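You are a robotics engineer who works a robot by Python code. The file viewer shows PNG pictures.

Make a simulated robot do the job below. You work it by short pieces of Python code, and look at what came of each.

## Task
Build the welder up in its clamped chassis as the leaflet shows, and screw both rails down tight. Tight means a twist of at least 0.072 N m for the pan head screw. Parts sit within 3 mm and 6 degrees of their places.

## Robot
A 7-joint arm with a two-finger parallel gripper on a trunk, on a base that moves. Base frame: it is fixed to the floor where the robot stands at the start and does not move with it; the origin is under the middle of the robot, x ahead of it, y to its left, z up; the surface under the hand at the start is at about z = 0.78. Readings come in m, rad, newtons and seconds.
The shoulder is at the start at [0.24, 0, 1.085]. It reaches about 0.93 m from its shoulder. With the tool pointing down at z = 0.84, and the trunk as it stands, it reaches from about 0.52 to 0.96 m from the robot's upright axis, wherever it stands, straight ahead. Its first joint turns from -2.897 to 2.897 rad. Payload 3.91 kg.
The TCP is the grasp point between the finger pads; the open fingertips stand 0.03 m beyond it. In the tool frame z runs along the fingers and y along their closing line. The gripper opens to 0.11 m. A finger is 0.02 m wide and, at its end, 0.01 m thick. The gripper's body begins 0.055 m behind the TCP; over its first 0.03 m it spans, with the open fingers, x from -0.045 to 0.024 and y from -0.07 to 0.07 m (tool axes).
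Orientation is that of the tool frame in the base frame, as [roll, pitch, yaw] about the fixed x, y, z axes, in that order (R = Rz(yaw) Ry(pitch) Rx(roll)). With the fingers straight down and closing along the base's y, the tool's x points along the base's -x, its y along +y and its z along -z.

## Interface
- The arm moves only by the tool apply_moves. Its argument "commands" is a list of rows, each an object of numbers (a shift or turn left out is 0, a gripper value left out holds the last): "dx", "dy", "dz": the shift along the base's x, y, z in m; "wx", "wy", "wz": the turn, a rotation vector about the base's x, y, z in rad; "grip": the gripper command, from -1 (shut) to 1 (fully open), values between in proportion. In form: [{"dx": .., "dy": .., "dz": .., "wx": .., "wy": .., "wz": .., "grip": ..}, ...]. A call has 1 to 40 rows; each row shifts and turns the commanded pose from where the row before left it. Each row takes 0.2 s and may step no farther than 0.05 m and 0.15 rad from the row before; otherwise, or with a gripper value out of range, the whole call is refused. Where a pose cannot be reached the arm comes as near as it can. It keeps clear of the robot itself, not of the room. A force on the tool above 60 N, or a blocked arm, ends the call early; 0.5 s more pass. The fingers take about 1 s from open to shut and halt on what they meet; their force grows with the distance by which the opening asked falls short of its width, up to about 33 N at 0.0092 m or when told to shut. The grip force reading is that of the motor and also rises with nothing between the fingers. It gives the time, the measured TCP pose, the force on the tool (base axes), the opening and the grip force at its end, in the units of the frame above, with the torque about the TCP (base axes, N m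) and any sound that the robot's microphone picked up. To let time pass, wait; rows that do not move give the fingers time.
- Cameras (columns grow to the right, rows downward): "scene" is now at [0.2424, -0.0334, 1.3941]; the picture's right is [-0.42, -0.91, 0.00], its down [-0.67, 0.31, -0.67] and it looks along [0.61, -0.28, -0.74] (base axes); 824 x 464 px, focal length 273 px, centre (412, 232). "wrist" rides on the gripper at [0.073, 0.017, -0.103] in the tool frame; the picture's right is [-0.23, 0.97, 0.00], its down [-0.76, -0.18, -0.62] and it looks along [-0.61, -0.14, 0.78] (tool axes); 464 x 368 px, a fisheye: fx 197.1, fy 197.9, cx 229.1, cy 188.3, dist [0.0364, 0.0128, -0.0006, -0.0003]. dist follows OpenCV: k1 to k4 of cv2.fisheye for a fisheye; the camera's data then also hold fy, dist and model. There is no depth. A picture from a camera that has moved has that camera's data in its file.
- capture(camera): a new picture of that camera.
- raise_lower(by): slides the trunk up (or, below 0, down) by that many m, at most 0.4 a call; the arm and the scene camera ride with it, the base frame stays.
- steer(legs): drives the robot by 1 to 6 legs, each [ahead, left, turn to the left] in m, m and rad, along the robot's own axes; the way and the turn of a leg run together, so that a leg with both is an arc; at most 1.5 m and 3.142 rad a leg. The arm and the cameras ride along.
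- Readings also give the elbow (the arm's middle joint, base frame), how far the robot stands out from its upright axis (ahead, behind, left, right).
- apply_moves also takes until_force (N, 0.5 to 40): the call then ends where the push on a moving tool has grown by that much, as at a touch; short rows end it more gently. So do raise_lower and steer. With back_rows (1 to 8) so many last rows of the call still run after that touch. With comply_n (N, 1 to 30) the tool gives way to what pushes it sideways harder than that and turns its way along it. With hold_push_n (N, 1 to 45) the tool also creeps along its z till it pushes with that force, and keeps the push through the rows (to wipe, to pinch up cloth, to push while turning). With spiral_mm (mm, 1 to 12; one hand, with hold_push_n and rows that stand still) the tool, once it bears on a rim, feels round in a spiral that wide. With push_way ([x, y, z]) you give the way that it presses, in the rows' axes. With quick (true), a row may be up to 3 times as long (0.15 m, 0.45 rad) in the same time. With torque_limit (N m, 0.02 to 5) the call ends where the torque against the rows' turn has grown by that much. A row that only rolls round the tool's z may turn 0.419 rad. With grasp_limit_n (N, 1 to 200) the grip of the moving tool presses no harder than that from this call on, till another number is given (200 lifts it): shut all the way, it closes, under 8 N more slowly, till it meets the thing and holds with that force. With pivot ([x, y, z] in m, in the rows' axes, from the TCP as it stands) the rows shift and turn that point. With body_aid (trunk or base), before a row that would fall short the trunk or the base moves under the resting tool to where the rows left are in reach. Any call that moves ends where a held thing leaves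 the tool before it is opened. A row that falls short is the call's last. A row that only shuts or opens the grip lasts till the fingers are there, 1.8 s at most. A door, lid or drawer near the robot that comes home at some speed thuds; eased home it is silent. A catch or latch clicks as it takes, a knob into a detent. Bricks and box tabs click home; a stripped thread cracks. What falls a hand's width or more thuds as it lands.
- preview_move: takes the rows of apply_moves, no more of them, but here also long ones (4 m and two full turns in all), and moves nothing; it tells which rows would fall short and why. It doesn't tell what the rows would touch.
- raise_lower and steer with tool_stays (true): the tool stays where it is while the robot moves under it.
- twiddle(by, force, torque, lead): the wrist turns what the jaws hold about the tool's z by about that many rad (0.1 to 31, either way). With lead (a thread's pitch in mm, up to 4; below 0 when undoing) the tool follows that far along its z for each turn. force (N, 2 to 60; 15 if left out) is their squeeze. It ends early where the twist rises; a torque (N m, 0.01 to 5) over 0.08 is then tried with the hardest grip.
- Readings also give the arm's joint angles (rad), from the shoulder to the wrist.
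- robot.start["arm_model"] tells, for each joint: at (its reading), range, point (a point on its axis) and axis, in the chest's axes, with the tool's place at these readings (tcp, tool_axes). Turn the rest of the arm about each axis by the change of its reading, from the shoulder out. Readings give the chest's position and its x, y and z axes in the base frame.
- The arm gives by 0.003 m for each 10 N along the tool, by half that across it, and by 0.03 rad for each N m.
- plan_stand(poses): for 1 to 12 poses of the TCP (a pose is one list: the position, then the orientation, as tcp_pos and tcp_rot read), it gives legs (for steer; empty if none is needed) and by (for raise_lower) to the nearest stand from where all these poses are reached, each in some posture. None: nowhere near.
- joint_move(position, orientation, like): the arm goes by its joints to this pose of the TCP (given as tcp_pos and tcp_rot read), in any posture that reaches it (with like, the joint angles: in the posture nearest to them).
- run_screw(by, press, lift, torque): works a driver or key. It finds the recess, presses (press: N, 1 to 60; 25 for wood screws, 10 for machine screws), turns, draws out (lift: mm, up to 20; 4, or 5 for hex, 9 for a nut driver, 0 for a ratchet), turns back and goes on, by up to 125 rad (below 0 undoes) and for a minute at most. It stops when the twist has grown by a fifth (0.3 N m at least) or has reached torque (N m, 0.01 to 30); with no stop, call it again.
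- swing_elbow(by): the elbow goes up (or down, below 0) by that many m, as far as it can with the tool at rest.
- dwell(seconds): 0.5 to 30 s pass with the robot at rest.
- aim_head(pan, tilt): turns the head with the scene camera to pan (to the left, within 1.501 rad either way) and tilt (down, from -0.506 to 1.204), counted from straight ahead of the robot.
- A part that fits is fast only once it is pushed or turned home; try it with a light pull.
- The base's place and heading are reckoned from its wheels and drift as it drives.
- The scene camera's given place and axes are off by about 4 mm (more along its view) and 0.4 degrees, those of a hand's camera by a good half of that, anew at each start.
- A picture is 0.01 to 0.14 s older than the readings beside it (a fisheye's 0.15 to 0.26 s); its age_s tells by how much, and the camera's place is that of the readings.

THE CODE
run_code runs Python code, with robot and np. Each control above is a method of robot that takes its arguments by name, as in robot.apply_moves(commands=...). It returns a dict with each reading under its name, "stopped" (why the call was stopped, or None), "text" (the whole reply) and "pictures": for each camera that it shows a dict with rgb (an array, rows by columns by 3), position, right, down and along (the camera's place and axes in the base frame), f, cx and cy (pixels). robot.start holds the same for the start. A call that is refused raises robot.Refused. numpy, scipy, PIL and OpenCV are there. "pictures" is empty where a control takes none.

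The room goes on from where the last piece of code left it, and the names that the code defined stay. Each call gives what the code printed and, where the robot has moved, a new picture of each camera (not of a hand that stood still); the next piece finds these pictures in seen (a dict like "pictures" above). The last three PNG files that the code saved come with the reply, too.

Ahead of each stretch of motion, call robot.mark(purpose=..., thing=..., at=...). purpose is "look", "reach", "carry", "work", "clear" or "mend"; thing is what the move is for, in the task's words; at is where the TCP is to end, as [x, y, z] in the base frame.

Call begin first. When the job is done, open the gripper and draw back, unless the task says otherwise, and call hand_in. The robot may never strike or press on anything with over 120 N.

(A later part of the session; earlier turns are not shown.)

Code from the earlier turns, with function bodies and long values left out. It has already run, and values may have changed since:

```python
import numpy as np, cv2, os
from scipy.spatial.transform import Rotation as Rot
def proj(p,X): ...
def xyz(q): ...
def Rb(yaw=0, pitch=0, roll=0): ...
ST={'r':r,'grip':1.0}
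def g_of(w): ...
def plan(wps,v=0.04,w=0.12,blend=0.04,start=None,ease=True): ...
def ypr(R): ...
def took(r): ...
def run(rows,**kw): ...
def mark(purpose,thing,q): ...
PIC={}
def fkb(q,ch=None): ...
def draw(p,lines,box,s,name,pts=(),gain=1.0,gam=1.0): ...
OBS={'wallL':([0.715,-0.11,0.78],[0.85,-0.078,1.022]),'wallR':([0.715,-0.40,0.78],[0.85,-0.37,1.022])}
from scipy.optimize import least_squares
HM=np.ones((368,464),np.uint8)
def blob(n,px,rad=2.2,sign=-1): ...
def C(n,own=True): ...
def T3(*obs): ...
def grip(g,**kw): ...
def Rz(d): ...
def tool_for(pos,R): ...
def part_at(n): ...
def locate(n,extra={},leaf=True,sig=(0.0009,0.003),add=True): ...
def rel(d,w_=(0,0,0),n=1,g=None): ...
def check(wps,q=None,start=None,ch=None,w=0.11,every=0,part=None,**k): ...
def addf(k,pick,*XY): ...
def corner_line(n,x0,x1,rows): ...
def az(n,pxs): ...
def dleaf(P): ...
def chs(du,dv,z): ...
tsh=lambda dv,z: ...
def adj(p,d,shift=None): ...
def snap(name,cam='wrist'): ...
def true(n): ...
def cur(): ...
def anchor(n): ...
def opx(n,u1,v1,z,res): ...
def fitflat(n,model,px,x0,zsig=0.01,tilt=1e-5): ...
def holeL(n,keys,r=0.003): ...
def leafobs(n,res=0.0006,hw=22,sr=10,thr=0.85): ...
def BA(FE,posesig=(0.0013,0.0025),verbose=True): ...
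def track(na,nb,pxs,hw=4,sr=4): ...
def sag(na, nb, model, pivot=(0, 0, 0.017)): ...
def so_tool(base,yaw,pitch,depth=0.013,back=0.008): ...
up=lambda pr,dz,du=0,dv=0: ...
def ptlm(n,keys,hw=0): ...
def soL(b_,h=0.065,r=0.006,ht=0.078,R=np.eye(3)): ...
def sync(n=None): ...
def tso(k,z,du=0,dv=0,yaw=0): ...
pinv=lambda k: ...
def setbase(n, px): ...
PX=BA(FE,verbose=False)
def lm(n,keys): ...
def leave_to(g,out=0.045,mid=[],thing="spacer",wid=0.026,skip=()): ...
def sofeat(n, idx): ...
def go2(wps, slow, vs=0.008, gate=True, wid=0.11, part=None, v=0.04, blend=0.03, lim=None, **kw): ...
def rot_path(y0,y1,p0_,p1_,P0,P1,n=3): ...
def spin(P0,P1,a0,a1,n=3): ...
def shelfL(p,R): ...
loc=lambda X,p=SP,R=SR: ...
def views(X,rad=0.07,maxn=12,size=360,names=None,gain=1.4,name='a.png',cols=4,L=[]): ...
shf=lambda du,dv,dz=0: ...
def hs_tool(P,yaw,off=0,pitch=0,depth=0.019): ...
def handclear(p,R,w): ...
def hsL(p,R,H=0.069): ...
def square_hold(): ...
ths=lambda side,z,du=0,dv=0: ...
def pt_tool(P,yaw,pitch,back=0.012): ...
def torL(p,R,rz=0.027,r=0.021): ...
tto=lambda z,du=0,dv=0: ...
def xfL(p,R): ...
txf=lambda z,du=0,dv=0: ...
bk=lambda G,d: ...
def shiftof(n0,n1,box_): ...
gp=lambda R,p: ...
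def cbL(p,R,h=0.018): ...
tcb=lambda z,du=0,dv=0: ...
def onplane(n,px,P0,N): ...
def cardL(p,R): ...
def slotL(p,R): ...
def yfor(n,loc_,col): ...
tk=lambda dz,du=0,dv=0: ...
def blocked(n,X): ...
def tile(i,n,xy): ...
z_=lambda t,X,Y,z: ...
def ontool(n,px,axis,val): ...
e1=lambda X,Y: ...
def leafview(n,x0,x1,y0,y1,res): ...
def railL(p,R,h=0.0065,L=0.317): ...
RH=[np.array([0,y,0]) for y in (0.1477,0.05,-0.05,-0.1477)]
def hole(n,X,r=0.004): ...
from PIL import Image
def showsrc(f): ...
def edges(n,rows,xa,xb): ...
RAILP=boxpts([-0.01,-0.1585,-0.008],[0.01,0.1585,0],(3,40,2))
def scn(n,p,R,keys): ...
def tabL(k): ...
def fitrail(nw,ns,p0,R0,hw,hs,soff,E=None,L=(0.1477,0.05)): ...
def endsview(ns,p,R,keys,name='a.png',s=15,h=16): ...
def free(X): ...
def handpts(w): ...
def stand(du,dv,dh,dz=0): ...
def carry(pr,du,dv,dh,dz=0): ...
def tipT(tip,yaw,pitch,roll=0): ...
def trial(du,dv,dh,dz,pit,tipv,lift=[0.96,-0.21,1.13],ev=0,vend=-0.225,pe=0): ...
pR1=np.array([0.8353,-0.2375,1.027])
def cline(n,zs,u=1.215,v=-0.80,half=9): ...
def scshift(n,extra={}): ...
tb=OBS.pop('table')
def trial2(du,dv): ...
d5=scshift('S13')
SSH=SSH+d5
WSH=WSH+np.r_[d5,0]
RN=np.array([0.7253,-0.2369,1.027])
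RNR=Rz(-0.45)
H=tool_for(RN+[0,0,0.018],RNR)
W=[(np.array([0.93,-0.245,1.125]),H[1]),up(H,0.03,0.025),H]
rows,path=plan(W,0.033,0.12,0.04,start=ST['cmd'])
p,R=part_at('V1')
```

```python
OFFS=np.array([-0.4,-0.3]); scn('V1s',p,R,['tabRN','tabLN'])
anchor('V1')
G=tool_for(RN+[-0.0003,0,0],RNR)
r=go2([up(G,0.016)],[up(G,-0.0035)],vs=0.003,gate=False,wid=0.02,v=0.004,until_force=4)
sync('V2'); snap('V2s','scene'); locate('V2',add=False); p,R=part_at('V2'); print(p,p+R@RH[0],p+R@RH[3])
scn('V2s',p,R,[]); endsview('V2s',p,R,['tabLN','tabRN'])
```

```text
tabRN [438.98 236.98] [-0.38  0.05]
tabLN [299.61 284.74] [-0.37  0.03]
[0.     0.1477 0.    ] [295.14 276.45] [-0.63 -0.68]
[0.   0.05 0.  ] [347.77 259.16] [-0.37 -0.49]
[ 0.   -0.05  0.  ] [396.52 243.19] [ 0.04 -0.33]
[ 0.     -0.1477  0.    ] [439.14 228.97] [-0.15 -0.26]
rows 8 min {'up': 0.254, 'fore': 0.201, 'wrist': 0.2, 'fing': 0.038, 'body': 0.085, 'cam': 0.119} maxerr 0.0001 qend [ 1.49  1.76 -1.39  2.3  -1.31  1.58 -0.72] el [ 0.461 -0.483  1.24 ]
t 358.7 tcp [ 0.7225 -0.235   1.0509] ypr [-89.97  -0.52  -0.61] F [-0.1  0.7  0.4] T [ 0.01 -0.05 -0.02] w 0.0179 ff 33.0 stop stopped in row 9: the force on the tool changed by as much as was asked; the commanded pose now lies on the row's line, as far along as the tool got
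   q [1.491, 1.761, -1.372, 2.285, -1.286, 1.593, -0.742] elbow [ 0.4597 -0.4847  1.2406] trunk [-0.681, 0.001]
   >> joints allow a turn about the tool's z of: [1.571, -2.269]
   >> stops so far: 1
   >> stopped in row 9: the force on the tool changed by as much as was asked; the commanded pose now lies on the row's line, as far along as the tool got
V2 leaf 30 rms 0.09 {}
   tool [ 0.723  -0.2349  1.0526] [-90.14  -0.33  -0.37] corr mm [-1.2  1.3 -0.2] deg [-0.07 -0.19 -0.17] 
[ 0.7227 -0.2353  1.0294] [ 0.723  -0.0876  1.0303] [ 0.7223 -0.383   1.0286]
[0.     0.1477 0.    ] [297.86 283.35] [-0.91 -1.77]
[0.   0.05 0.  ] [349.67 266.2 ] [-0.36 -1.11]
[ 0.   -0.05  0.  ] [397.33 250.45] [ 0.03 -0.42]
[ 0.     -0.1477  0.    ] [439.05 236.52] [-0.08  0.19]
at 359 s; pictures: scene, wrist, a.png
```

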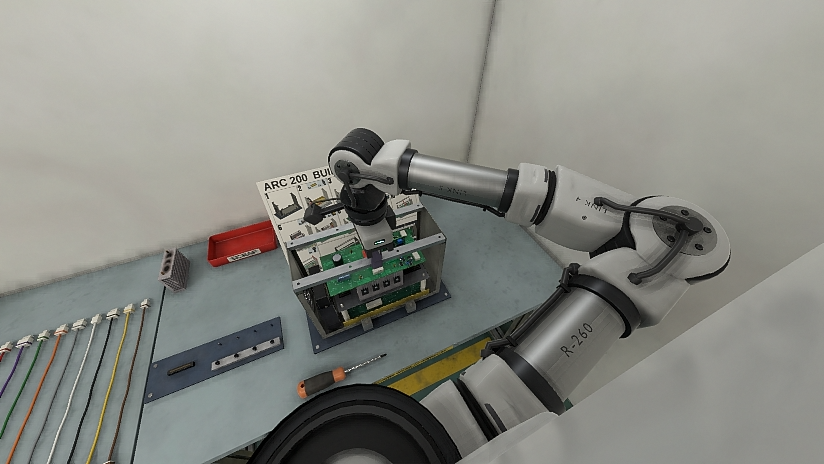

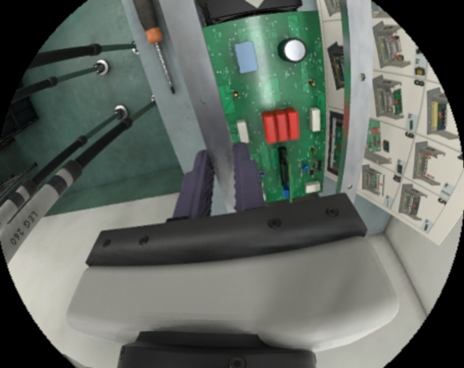

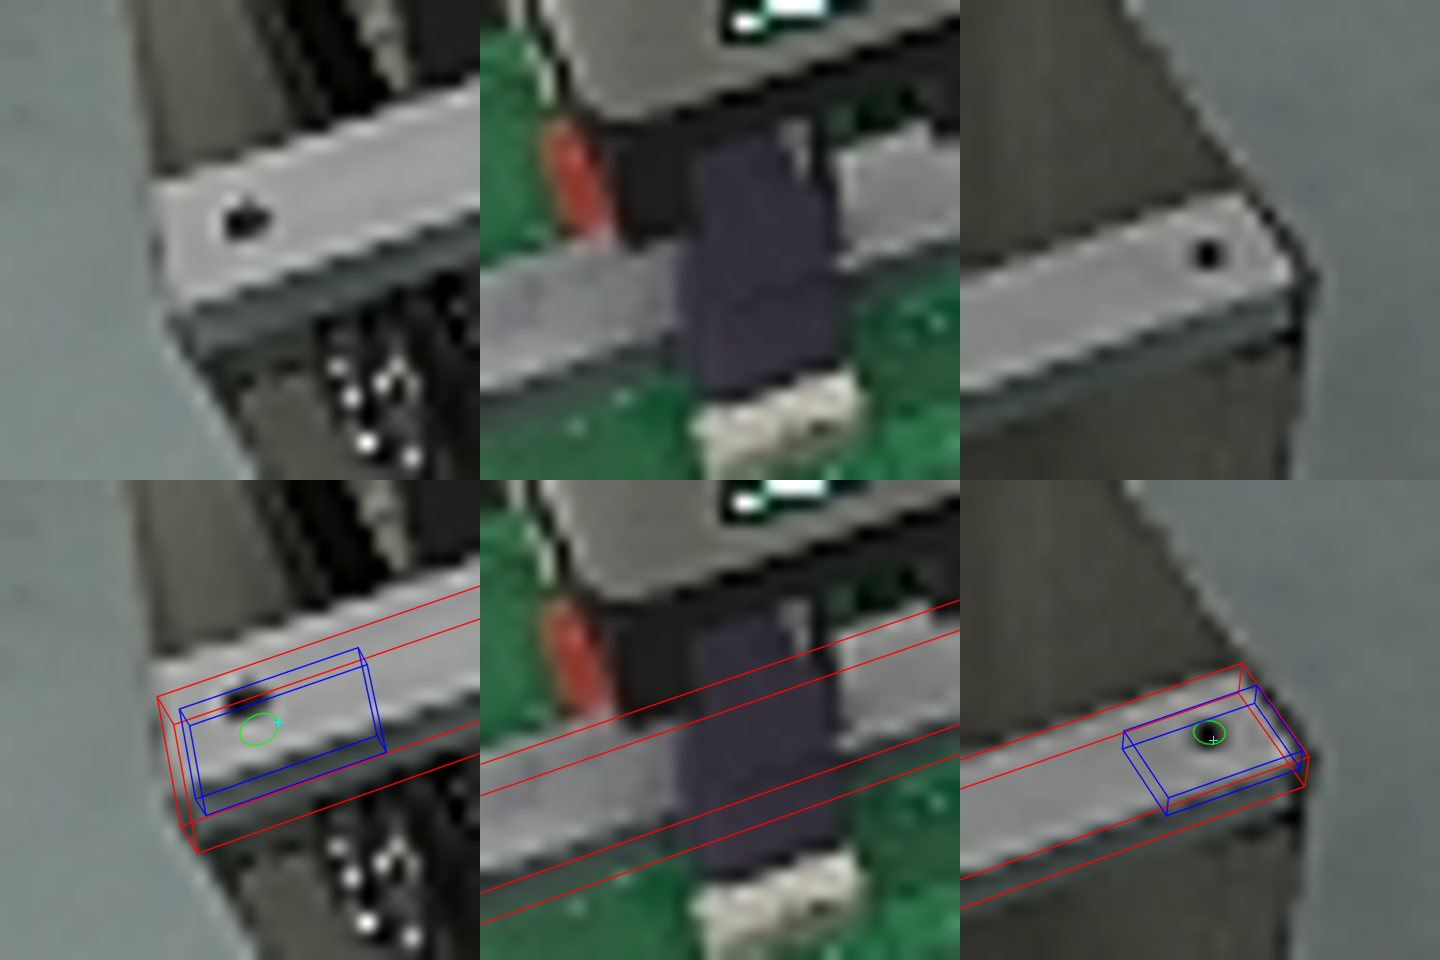

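```python
def jac(n,X): return np.array([proj(C(n),xyz(np.array(X)+d))-proj(C(n),xyz(X)) for d in np.eye(3)*0.001]).T
for k,o,t in [('tabLN',(297.86,283.35),(299.61,284.74)),('tabRN',(439.05,236.52),(438.98,236.98))]:
    J=jac('V2s',PX[k]); d=np.array(o)-t; print(k,np.round(J,3),d)
    for dz in (1.5,5,7,8,9,10): print('  dz',dz,np.round(np.linalg.solve(J[:,:2],d-J[:,2]*dz),1))
draw(C('V2'),railL(p,R),(150,0,270,130),8,'a.png',gain=1.5)
draw(C('V2'),[],(150,0,270,130),8,'b.png',gain=1.5)
```

```text
tabLN [[-0.088 -0.545 -0.162]
 [-0.422  0.193 -0.281]] [-1.75 -1.39]
  dz 1.5 [3.3 2.2]
  dz 5 [0.7 1.6]
  dz 7 [-0.8  1.3]
  dz 8 [-1.5  1.1]
  dz 9 [-2.3  0.9]
  dz 10 [-3.   0.7]
tabRN [[-0.218 -0.404  0.035]
 [-0.314  0.143 -0.301]] [ 0.07 -0.46]
  dz 1.5 [ 0. -0.]
  dz 5 [-2.6  1.6]
  dz 7 [-4.1  2.6]
  dz 8 [-4.8  3.1]
  dz 9 [-5.5  3.6]
  dz 10 [-6.3  4.1]
at 359 s; pictures: a.png, b.png
```

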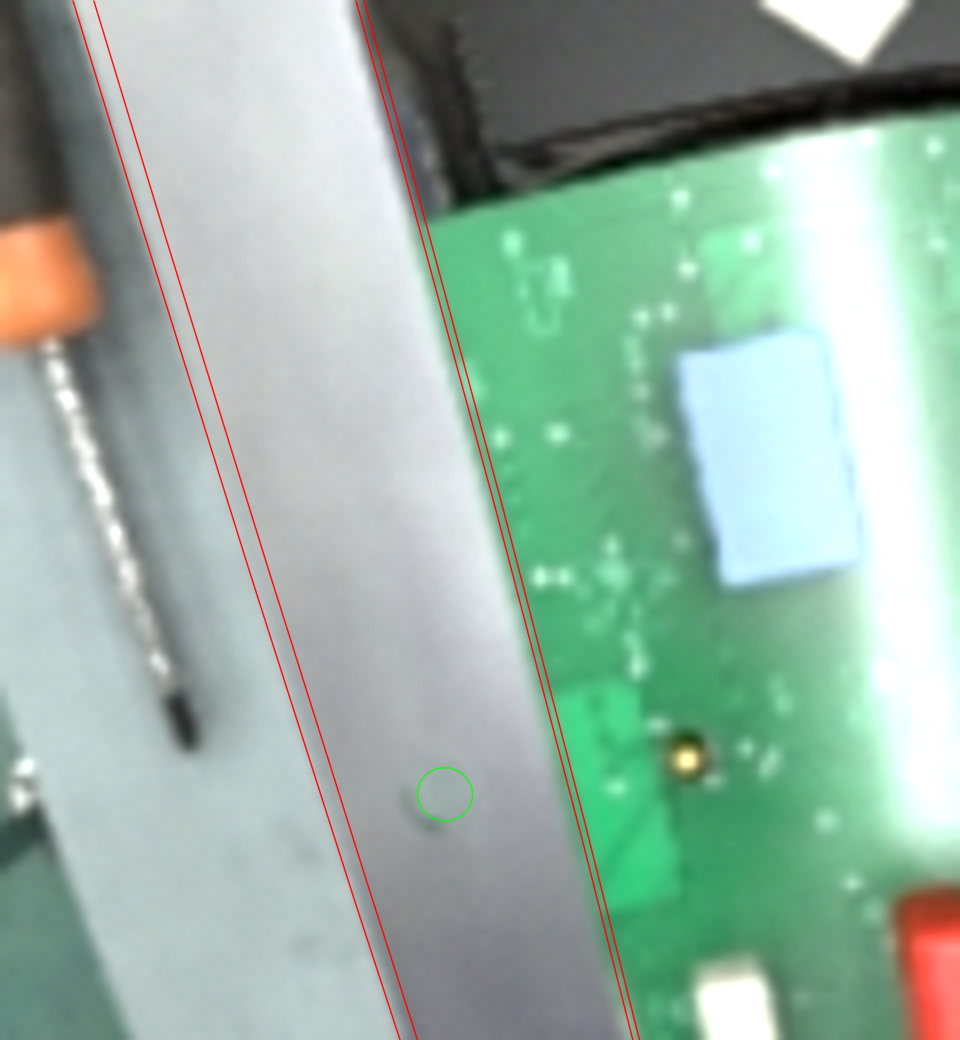

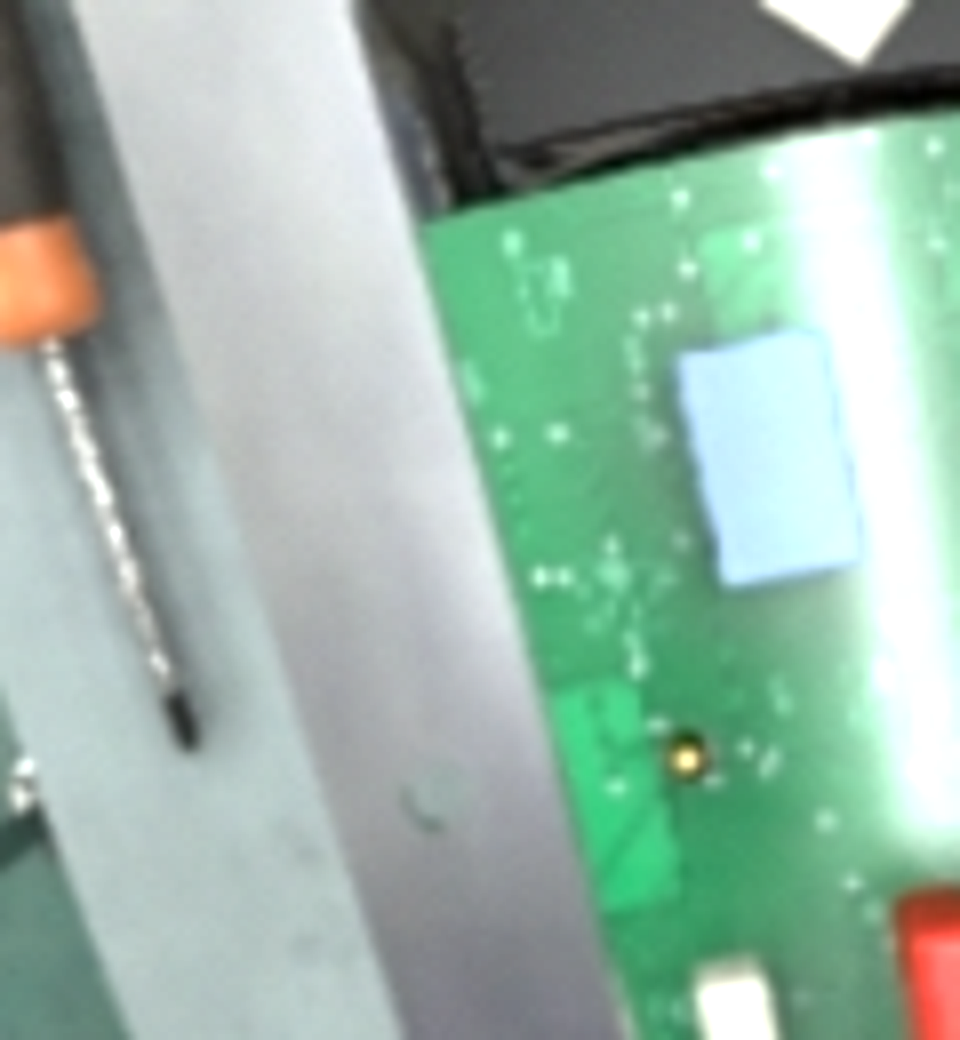

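```python
mark("carry","rail",G[0])
r=run(rel([0.0019,-0.001,0],(0,0,-0.3),n=2)+rel([0,0,-0.0045],n=3),until_force=5); ST['cmd']=None
sync('V3'); snap('V3s','scene'); locate('V3',add=False); p,R=part_at('V3'); print(p,p+R@RH[0],p+R@RH[3])
scn('V3s',p,R,[]); endsview('V3s',p,R,['tabLN','tabRN'])
```

```text
t 360.1 tcp [ 0.7248 -0.2346  1.0483] ypr [-90.49   0.52  -0.61] F [1.2 0.7 0.2] T [-0.25 -0.01  0.  ] w 0.0179 ff 32.8 stop None
   q [1.48, 1.766, -1.389, 2.281, -1.302, 1.592, -0.728] elbow [ 0.4623 -0.4821  1.2421] trunk [-0.681, 0.001]
   >> joints allow a turn about the tool's z of: [1.571, -2.269]
   >> stops so far: 1
V3 leaf 29 rms 0.10 {}
   tool [ 0.7251 -0.2358  1.0492] [-90.61   0.64  -0.49] corr mm [-1.5  1.4  0. ] deg [-0.06 -0.19 -0.23] 
[ 0.7247 -0.2365  1.026 ] [ 0.7263 -0.0888  1.0244] [ 0.7231 -0.3842  1.0276]
[0.     0.1477 0.    ] [299.5  283.97] [-0.68 -1.21]
[0.   0.05 0.  ] [350.29 266.44] [-0.41 -0.96]
[ 0.   -0.05  0.  ] [397.48 250.47] [-0.16 -0.43]
[ 0.     -0.1477  0.    ] [439.3  236.46] [-0.14  0.27]
at 360 s; pictures: scene, wrist, a.png
```

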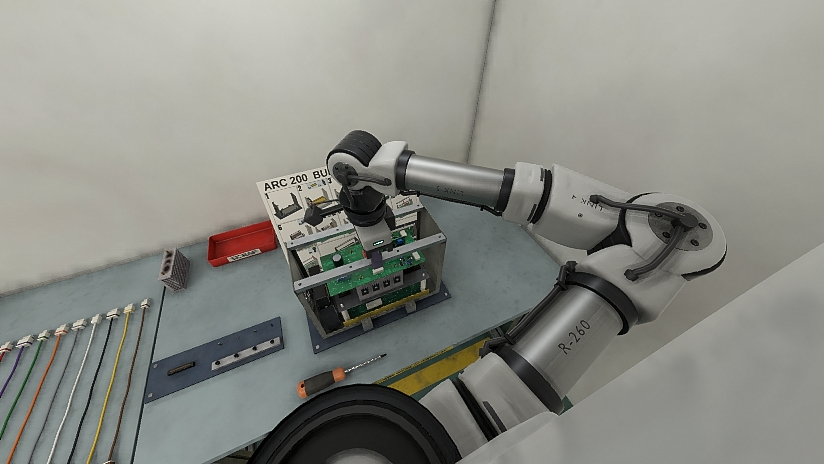

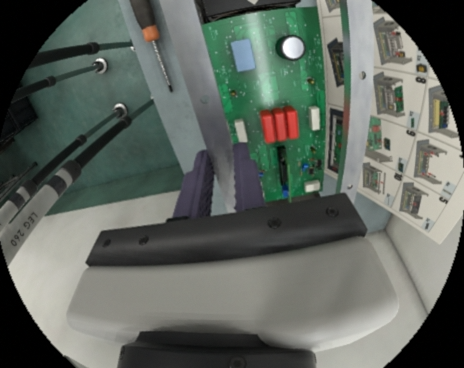

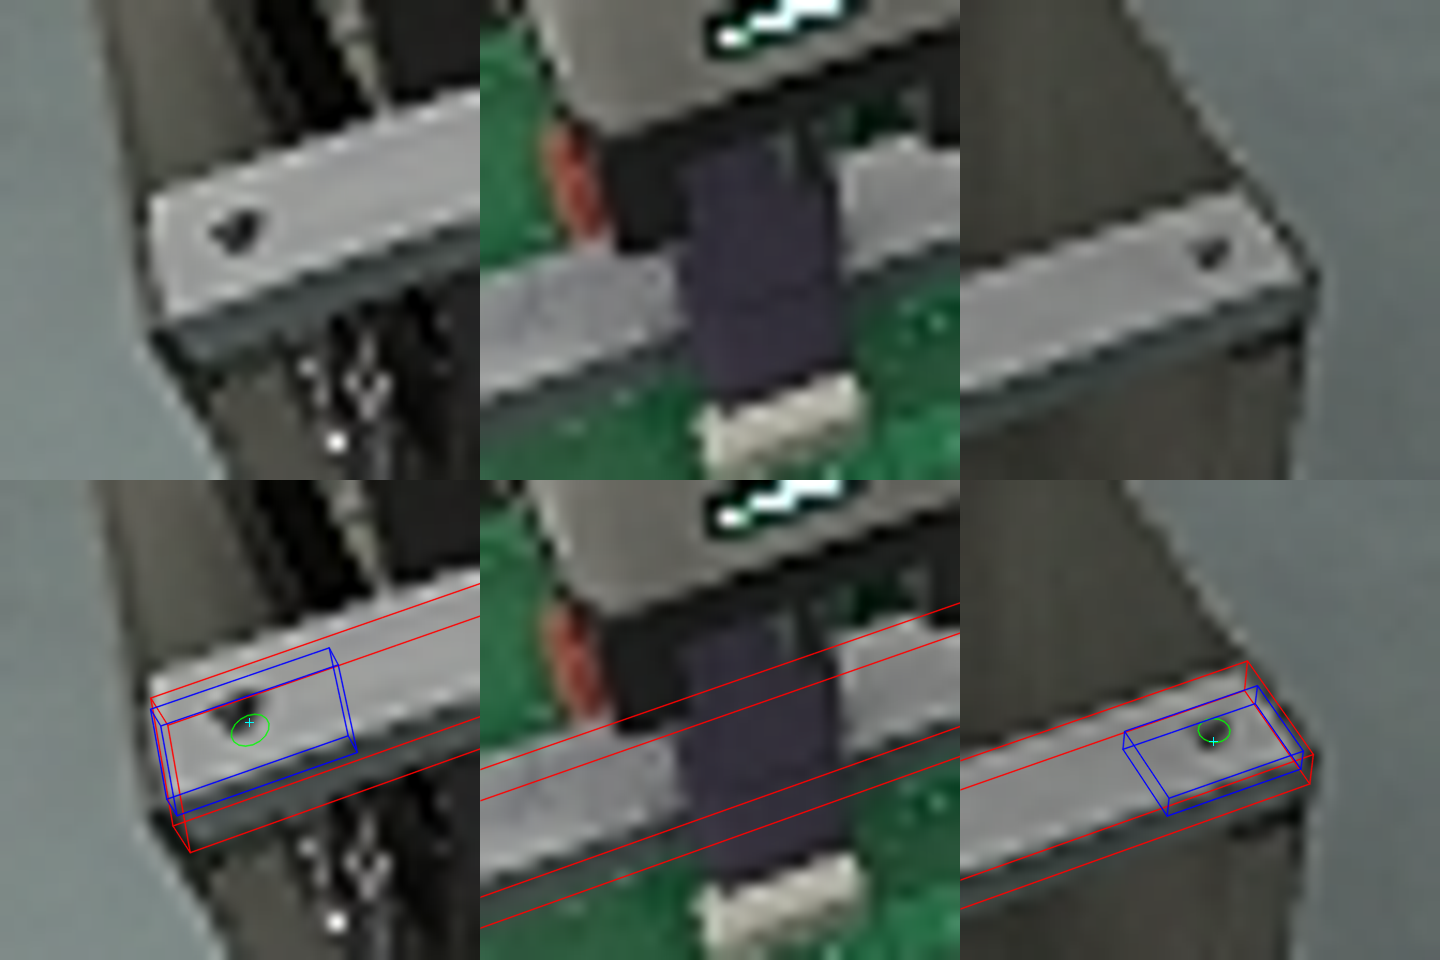

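```python
names=['H8','H9','X2','X4','X7','X10','X11','X13','D1','D2','D7','D8','D11','D12','D16','D17','X1','X1b','X12','Q1','Q2','X9','X8']
pkS1=views([0.762,0.10,0.798],0.085,maxn=12,names=[n for n in names if n in PIC],gain=1.5)
```

```text
at 360 s; pictures: a.png
```

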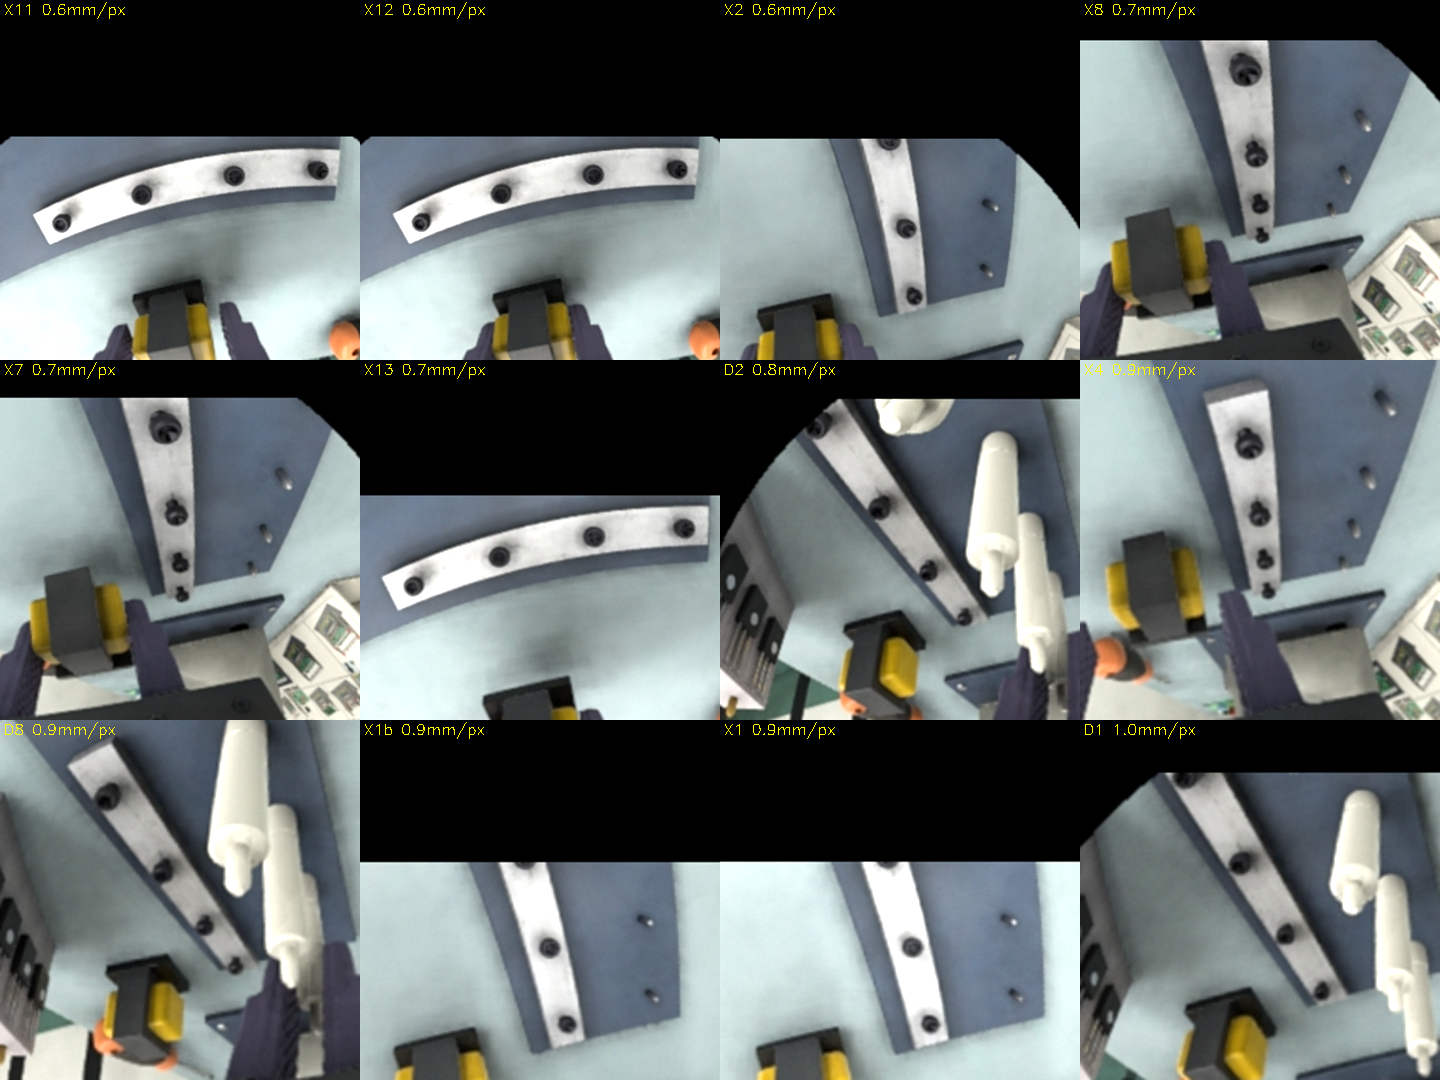

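```python
P=pkS1
obsS={ 'sc4':[P(62,223),P(413,585),P(1249,443),P(108,796),P(1245,69),P(166,427)],
       'sc3':[P(142,194),P(499,556),P(1260,513),P(163,870),P(1256,155),P(177,513),P(880,507),P(1240,862)],
       'sc2':[P(234,175),P(593,536),P(1265,560),P(204,925),P(906,228),P(929,570),P(549,946),P(1285,933)],
       'sc1':[P(318,170),P(684,527),P(1268,591),P(235,966),P(914,296),P(964,616),P(567,1024),P(1322,991)]}
for k,o in obsS.items(): PX[k]=T3(*o)
pk=views(PX['sc4']-[0,0,0.002],0.012,maxn=8,names=['X4','X5','X6','X7','X8','X11','X13','X9','X10','D8'],gain=2.6,name='a.png')
pk_2=views(PX['sc3']-[0,0,0.002],0.012,maxn=8,names=['X4','X5','X6','X7','X8','X11','X13','X9','X10','D8'],gain=2.6,name='b.png')
```

```text
[0.762  0.1587 0.7965] [[-2.05, -0.89], [0.61, -2.0], [-1.84, 1.45], [-0.96, 1.45], [-0.21, -2.09], [-0.63, -0.44]]
[0.7617 0.1183 0.7958] [[-1.95, -1.59], [0.01, -2.57], [-1.73, 1.13], [-0.55, 0.83], [0.17, -2.18], [-0.37, -0.6], [-1.16, 0.31], [0.04, 1.41]]
[0.7612 0.0779 0.7949] [[-2.45, -1.67], [-0.39, -2.46], [-1.59, -0.15], [-0.44, 0.03], [-0.54, -0.55], [-1.2, 0.21], [1.11, 1.3], [0.0, 1.22]]
[0.7607 0.037  0.7946] [[-1.63, -1.98], [-1.09, -1.83], [-1.33, 0.1], [-0.44, -0.39], [-0.15, 0.06], [-0.11, 0.72], [0.88, 1.05], [-0.36, 0.71]]
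at 360 s; pictures: a.png, b.png
```

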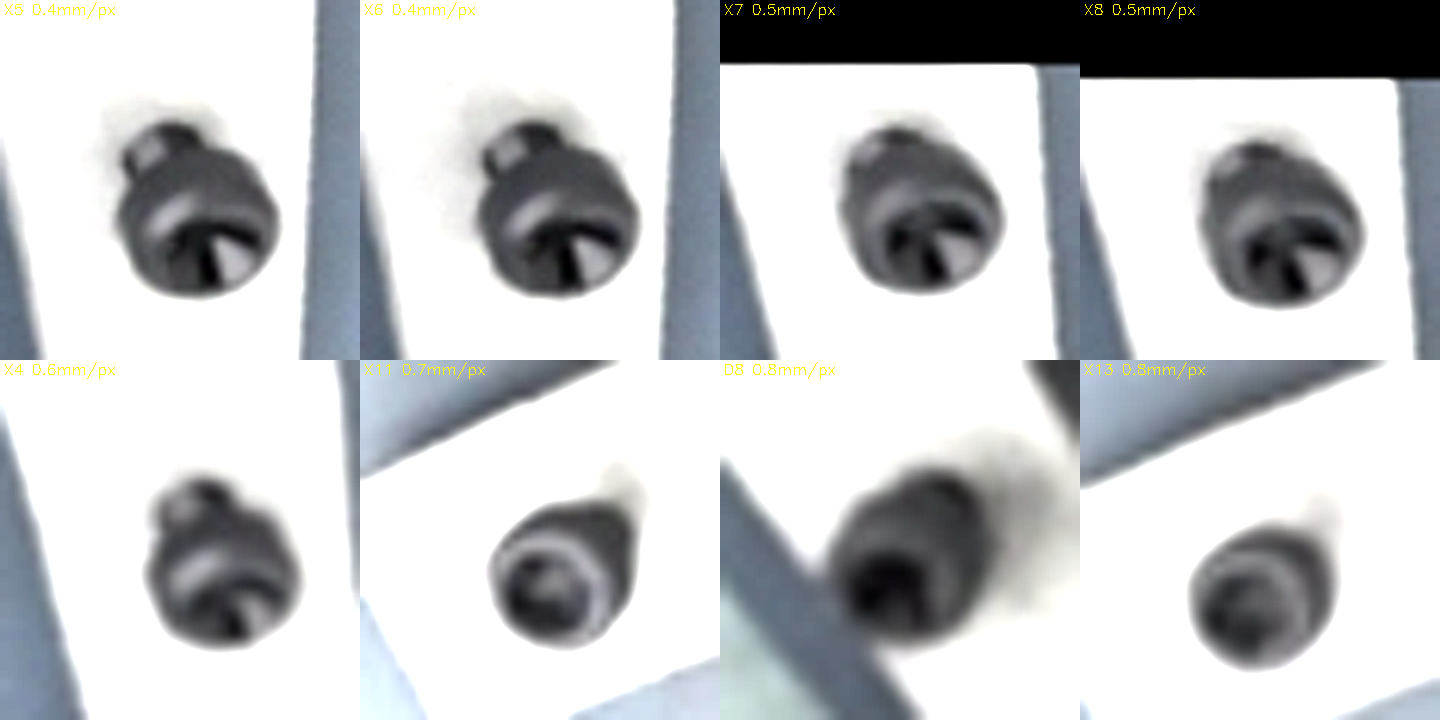

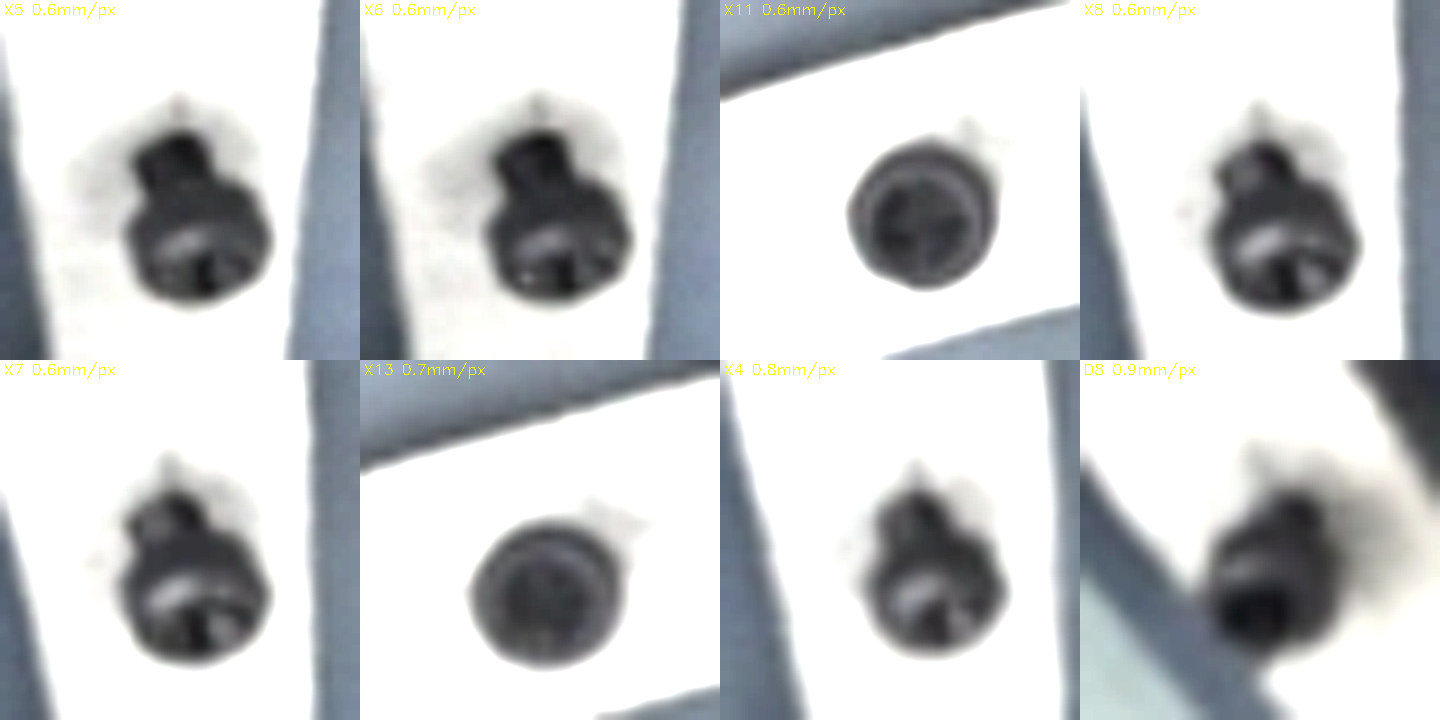

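```python
def silh(p,X,dims,bx,ss=6,R=np.eye(3)):
    # X: centre of the head's underside; dims: dk,k,dtop,d,len
    dk,k,dt,d,L=dims; x0,y0,x1,y1=bx; im=np.zeros(((y1-y0)*ss,(x1-x0)*ss),np.uint8); t=np.linspace(0,2*np.pi,28,endpoint=False); cs=np.c_[np.cos(t),np.sin(t),0*t]
    for rings in ([(dk/2,0),(dk/2,0.65*k),(dt/2,k)],[(d/2,0),(d/2,-L)]):
        Pp=np.concatenate([cs*r+[0,0,z] for r,z in rings])@R.T+X
        m=(proj(p,xyz(Pp))+0.5-[x0,y0])*ss-0.5
        cv2.fillConvexPoly(im,np.round(cv2.convexHull(m.astype(np.float32))*16).astype(np.int32),255,cv2.LINE_AA,4)
    return cv2.GaussianBlur(cv2.resize(im.astype(np.float32)/255,(x1-x0,y1-y0),interpolation=cv2.INTER_AREA),(0,0),0.6)
def darkness(n,bx):
    g=cv2.cvtColor(PIC[n]['rgb'],cv2.COLOR_RGB2GRAY).astype(np.float32)[bx[1]:bx[3],bx[0]:bx[2]]
    lo=np.percentile(g,12); hi=np.percentile(g,70); return np.clip((hi*0.85-g)/(hi*0.85-lo*1.3),0,1)
from scipy.optimize import minimize
items=[]
for n in ['X5','X7','X4','X11','X13','X2']:
    for k in ['sc4','sc3','sc2']:
        m=proj(C(n),xyz(PX[k])); d=np.linalg.norm(xyz(PX[k])-C(n)['position']); h=int(0.0085/d*197)
        if m[1]-h<0 or m[1]+h>230 or HM[int(m[1]),int(m[0])]==0 or d>0.14: continue
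        items.append((n,k,(int(m[0])-h,int(m[1])-h,int(m[0])+h+2,int(m[1])+h+1)))
print([(a,b) for a,b,_ in items])
D=[darkness(n,bx) for n,k,bx in items]; Cs={n:C(n) for n,_,_ in items}
def fn(x):
    dims=x[:5]*0.001; out=[]
    for i,(n,k,bx) in enumerate(items):
        X=PX[k]*[1,1,0]+[x[5+2*i]*0.001,x[6+2*i]*0.001,0.794]; out.append((silh(Cs[n],X,dims,bx)-D[i]).ravel())
    return np.concatenate(out)
s=least_squares(fn,np.r_[9.3,3.5,7,4.8,4.5,np.zeros(2*len(items))],diff_step=None,jac=lambda x:np.array([(fn(x+e*0.15)-fn(x-e*0.15))/0.3 for e in np.eye(len(x))]).T,loss='soft_l1',f_scale=0.15,max_nfev=12)
print(np.round(s.x,2))
T=[]
for i,(n,k,bx) in enumerate(items):
    X=PX[k]*[1,1,0]+[s.x[5+2*i]*0.001,s.x[6+2*i]*0.001,0.794]; a=silh(Cs[n],X,s.x[:5]*0.001,bx)
    T.append(np.vstack([cv2.resize(z,(130,130),interpolation=cv2.INTER_CUBIC) for z in (D[i],a,0.5+(a-D[i])/2)]))
Image.fromarray((np.clip(np.hstack(T),0,1)*255).astype(np.uint8)).save('a.png')
```

```text
[('X5', 'sc4'), ('X5', 'sc3'), ('X7', 'sc4'), ('X7', 'sc3'), ('X4', 'sc4'), ('X11', 'sc4'), ('X11', 'sc3'), ('X11', 'sc2'), ('X2', 'sc2')]
[ 8.76  5.21  4.1   5.65  4.75  0.12 -2.11 -0.14 -2.83  0.14 -1.32 -0.09 -1.91  1.41 -1.25 -1.05 -0.7  -1.27 -0.84 -1.19 -0.89 -0.   -0.33]
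at 360 s; pictures: a.png
```

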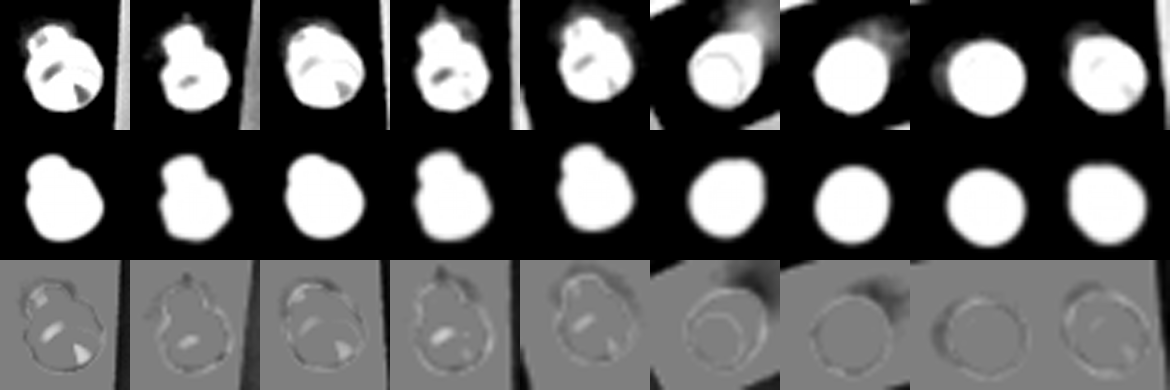

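```python
PX['sc4']=np.array([0.7618,0.1575,0.7955]); PX['sc3']=np.array([0.7614,0.1172,0.7955]); PX['sc2']=np.array([0.761,0.0773,0.7955]); PX['sc1']=np.array([0.7607,0.037,0.7955])
OBS['railN']=([0.714,-0.397,1.018],[0.737,-0.078,1.028])
tp,tR=true('V3')
mark("clear","rail",tp+[0,0,0.05])
grip(g_of(0.034)); anchor('V3')
Hs=(np.array([PX['sc4'][0],PX['sc4'][1],0.84]),Rb(-90))
mark("reach","pan head screw",Hs[0]-[0,0,0.018])
W=[(tp+[0,0.01,0.052],Rb(-90)),(np.array([0.755,0.03,1.10]),Rb(-90),g_of(0.024)),up(Hs,0.16,0,-0.01),up(Hs,0.04),Hs]
check(W,w=0.034,v=0.04,blend=0.05)
def go0(W,v=0.04,blend=0.04,wid=0.03,nz=1,lim=None,part=None,**kw):
    import io,contextlib
    L=dict(up=0.015,fore=0.015,wrist=0.015,fing=0.004,body=0.006,cam=0.008,part=0.003); L.update(lim or {})
    bf=io.StringIO()
    with contextlib.redirect_stdout(bf): check(W,w=wid,part=part,v=v,blend=blend)
    s=bf.getvalue(); print(s.strip()); mins=eval(s[s.index('{'):s.index('}')+1]); err=float(s.split('maxerr')[1].split()[0])
    bad={k:x for k,x in mins.items() if x<L[k]}
    if bad or err>0.002: raise RuntimeError('not moved: too close %s err %s'%(bad,err))
    rows,path=plan(W,v,0.12,blend,start=ST['cmd']); r=run(rows+[dict(dx=0.0)]*nz,**kw)
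    ST['cmd']=None if r['stopped'] else path[-1]; return r
go0(W,wid=0.034,blend=0.05)
sync('G1'); snap('G1s','scene')
OFFS=np.array([-0.4,-0.1]); scn('G1s',RN,RNR,[]); scn('G1s',pR1,Rz(-0.5),[])
draw(C('G1'),[],(120,60,340,230),6,'a.png',pts=[PX[k] for k in ['sc4','sc3','sc2','sc1','so1b','so2b','so3b','so4b']],gain=1.3)
```

```text
t 360.8 tcp [ 0.7235 -0.2359  1.0468] ypr [-90.49   0.11  -0.49] F [ 1.2 -0.5  0.3] T [0.02 0.01 0.02] w 0.034 ff 0.0 stop None
   q [1.485, 1.761, -1.389, 2.285, -1.304, 1.588, -0.731] elbow [ 0.4586 -0.4809  1.2405] trunk [-0.681, 0.001]
   >> mean force: [0.32, 0.01, 1.03]
   >> joints allow a turn about the tool's z of: [1.571, -2.269]
   >> stops so far: 1
rows 18 min {'up': 0.062, 'fore': 0.043, 'wrist': 0.19, 'fing': 0.005, 'body': 0.083, 'cam': 0.121} maxerr 0.0000 qend [ 0.26  1.55 -1.87  1.86 -1.68  1.29  0.06] el [ 0.748 -0.189  1.149]
rows 18 min {'up': 0.062, 'fore': 0.043, 'wrist': 0.19, 'fing': 0.005, 'body': 0.083, 'cam': 0.121} maxerr 0.0000 qend [ 0.26  1.55 -1.87  1.86 -1.68  1.29  0.06] el [ 0.748 -0.189  1.149]
t 364.9 tcp [0.761  0.1584 0.8367] ypr [-90.08  -0.63  -0.32] F [-0.3 -0.2  0.6] T [-0.01 -0.01 -0.04] w 0.0243 ff 0.1 stop None
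   q [0.262, 1.574, -1.895, 1.857, -1.658, 1.244, 0.052] elbow [ 0.7481 -0.1913  1.1562] trunk [-0.681, 0.001]
   >> joints allow a turn about the tool's z of: [2.967, -2.967]
   >> stops so far: 1
[0.     0.1477 0.    ] [299.62 284.62] [-0.41  0.08]
[0.   0.05 0.  ] [356.67 265.11] [ 5.93 -1.86]
[ 0.   -0.05  0.  ] [397.63 250.78] [-0.03  0.07]
[ 0.     -0.1477  0.    ] [439.26 236.69] [-0.06  0.42]
[0.     0.1477 0.    ] [297.77 242.02] [ 6.03 -1.32]
[0.   0.05 0.  ] [338.96 234.96] [1.76 5.4 ]
[ 0.   -0.05  0.  ] [379.61 216.82] [-0.14  0.15]
[ 0.     -0.1477  0.    ] [417.96 205.19] [0.05 0.08]
at 365 s; pictures: scene, wrist, a.png
```

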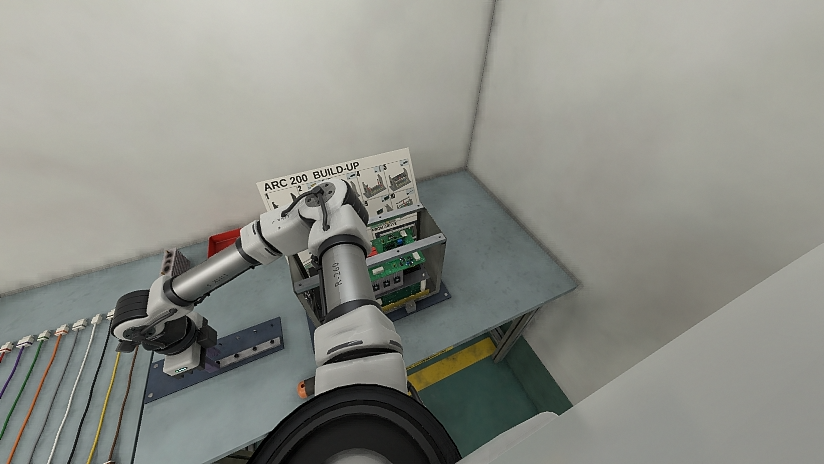

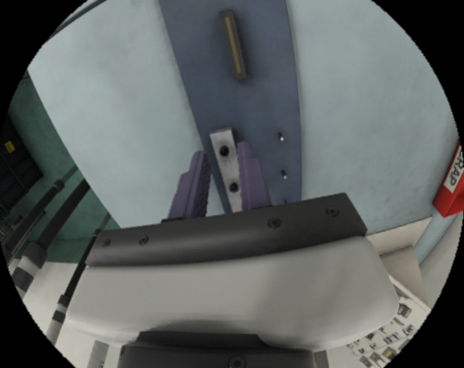

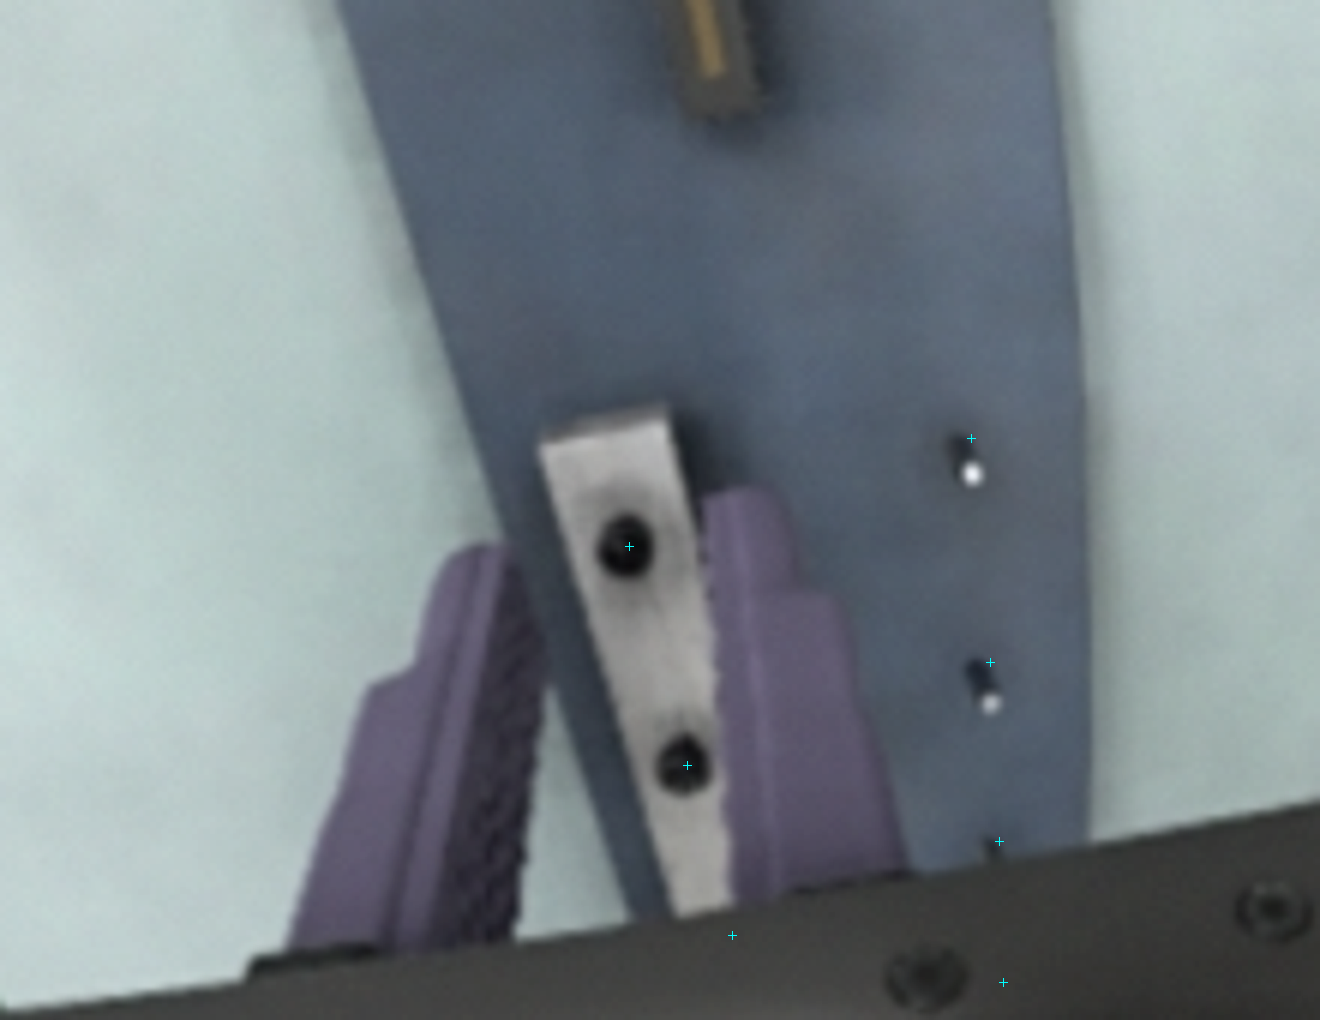

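```python
SD=np.array([0.0082,0.0034,0.005,0.0046,0.0047])
def fitscrew(n,X0,dims=SD,R=np.eye(3),h=None,show=None,mask=None):
    # X0: centre of the head's underside; moves it sideways only
    p=C(n); m=proj(p,xyz(X0)); d=np.linalg.norm(xyz(X0)-p['position']); h=h or int(0.0068/d*197)
    bx=(int(m[0])-h,int(m[1])-h,int(m[0])+h+2,int(m[1])+h+2)
    g=cv2.cvtColor(PIC[n]['rgb'],cv2.COLOR_RGB2GRAY).astype(np.float32)[bx[1]:bx[3],bx[0]:bx[2]]
    def fn(x):
        a=silh(p,X0+[x[0]*0.001,x[1]*0.001,0],dims,bx,R=R); w=cv2.dilate((a>0.1).astype(np.uint8),np.ones((5,5),np.uint8))>0
        return (x[2]*(1-a)+x[3]*a-g).ravel()*Wm.ravel()/20
    a0=silh(p,X0,dims,bx,R=R); Wm=(cv2.dilate((a0>0.1).astype(np.uint8),np.ones((5,5),np.uint8))>0)*1.0
    x=np.array([0,0,np.percentile(g,70),np.percentile(g,8)])
    for it in range(2):
        s=least_squares(fn,x,jac=lambda x:np.array([(fn(x+e*0.15)-fn(x-e*0.15))/0.3 for e in np.eye(4)]).T,loss='soft_l1',max_nfev=15); x=s.x
        a0=silh(p,X0+[x[0]*0.001,x[1]*0.001,0],dims,bx,R=R); Wm=(cv2.dilate((a0>0.1).astype(np.uint8),np.ones((5,5),np.uint8))>0)*1.0
    if show: Image.fromarray(np.clip(np.hstack([cv2.resize(z,(300,300),interpolation=cv2.INTER_CUBIC) for z in (g*1.5,(x[2]*(1-a0)+x[3]*a0)*1.5,128+(x[2]*(1-a0)+x[3]*a0-g)*Wm*2)]),0,255).astype(np.uint8)).save(show)
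    return X0+[x[0]*0.001,x[1]*0.001,0]
tp,tR=true('G1'); print(tp,ypr(tR))
a=fitscrew('G1',PX['sc4']*[1,1,0]+[0,0,0.7938],show='a.png'); b=fitscrew('G1',PX['sc3']*[1,1,0]+[0,0,0.7938]); print(a,b,np.linalg.norm(a-b),tR.T@(a-tp))
try: locate('G1',add=False); print(fitscrew('G1',a),fitscrew('G1',b))
except Exception as e: print('no leaflet',e)
```

```text
[0.7619 0.1581 0.8382] [-90.1817  -0.6896  -0.3176]
[0.7612 0.1569 0.7938] [0.7607 0.1167 0.7938] 0.040107966958352996 [-0.0018 -0.0004  0.0443]
no leaflet operands could not be broadcast together with shapes (0,) (3,)
at 365 s; pictures: a.png
```

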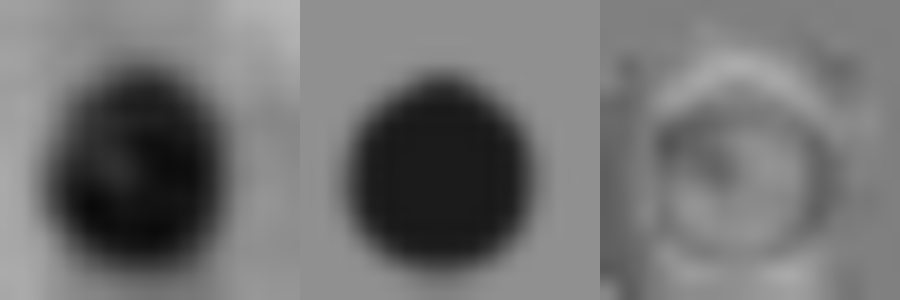

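```python
anchor('G1')
Rg=Rot.from_rotvec(0.6*Rot.from_matrix(Rb(-90)@tR.T).as_rotvec()).as_matrix()@tR
G=(np.array([a[0],a[1],0.789])-Rg@[0,0,0.03],Rg)
r=go2([(G[0]+[0,0,0.012],Rg,g_of(0.015))],[up(G,-0.003)],vs=0.003,gate=False,wid=0.015,v=0.005,until_force=2.5)
sync('G2'); tp,tR=true('G2'); print(tp,ypr(tR))
a=fitscrew('G2',np.array([a[0],a[1],tp[2]-0.03+0.0047]),show='b.png'); print(a,tR.T@(a-tp))
draw(C('G2'),[],(190,125,270,205),12,'a.png',gain=1.6)
```

```text
rows 7 min {'up': 0.057, 'fore': 0.032, 'wrist': 0.188, 'fing': 0.007, 'body': 0.092, 'cam': 0.131} maxerr 0.0001 qend [ 0.24  1.55 -1.93  1.84 -1.69  1.23  0.07] el [ 0.749 -0.184  1.145]
t 367.2 tcp [0.7607 0.1561 0.8204] ypr [-89.8   -0.4   -0.09] F [0.2 1.  1.2] T [ 0.01 -0.01 -0.01] w 0.0147 ff 0.1 stop stopped in row 9: the force on the tool changed by as much as was asked; the commanded pose now lies on the row's line, as far along as the tool got
   q [0.257, 1.557, -1.923, 1.848, -1.686, 1.23, 0.054] elbow [ 0.7474 -0.1871  1.1486] trunk [-0.682, 0.0]
   >> joints allow a turn about the tool's z of: [2.967, -2.967]
   >> stops so far: 1
   >> stopped in row 9: the force on the tool changed by as much as was asked; the commanded pose now lies on the row's line, as far along as the tool got
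[0.7614 0.1561 0.8218] [-89.7988  -0.3312   0.0199]
[0.7614 0.1587 0.7965] [0.0025 0.     0.0253]
at 367 s; pictures: scene, wrist, b.png, a.png
```

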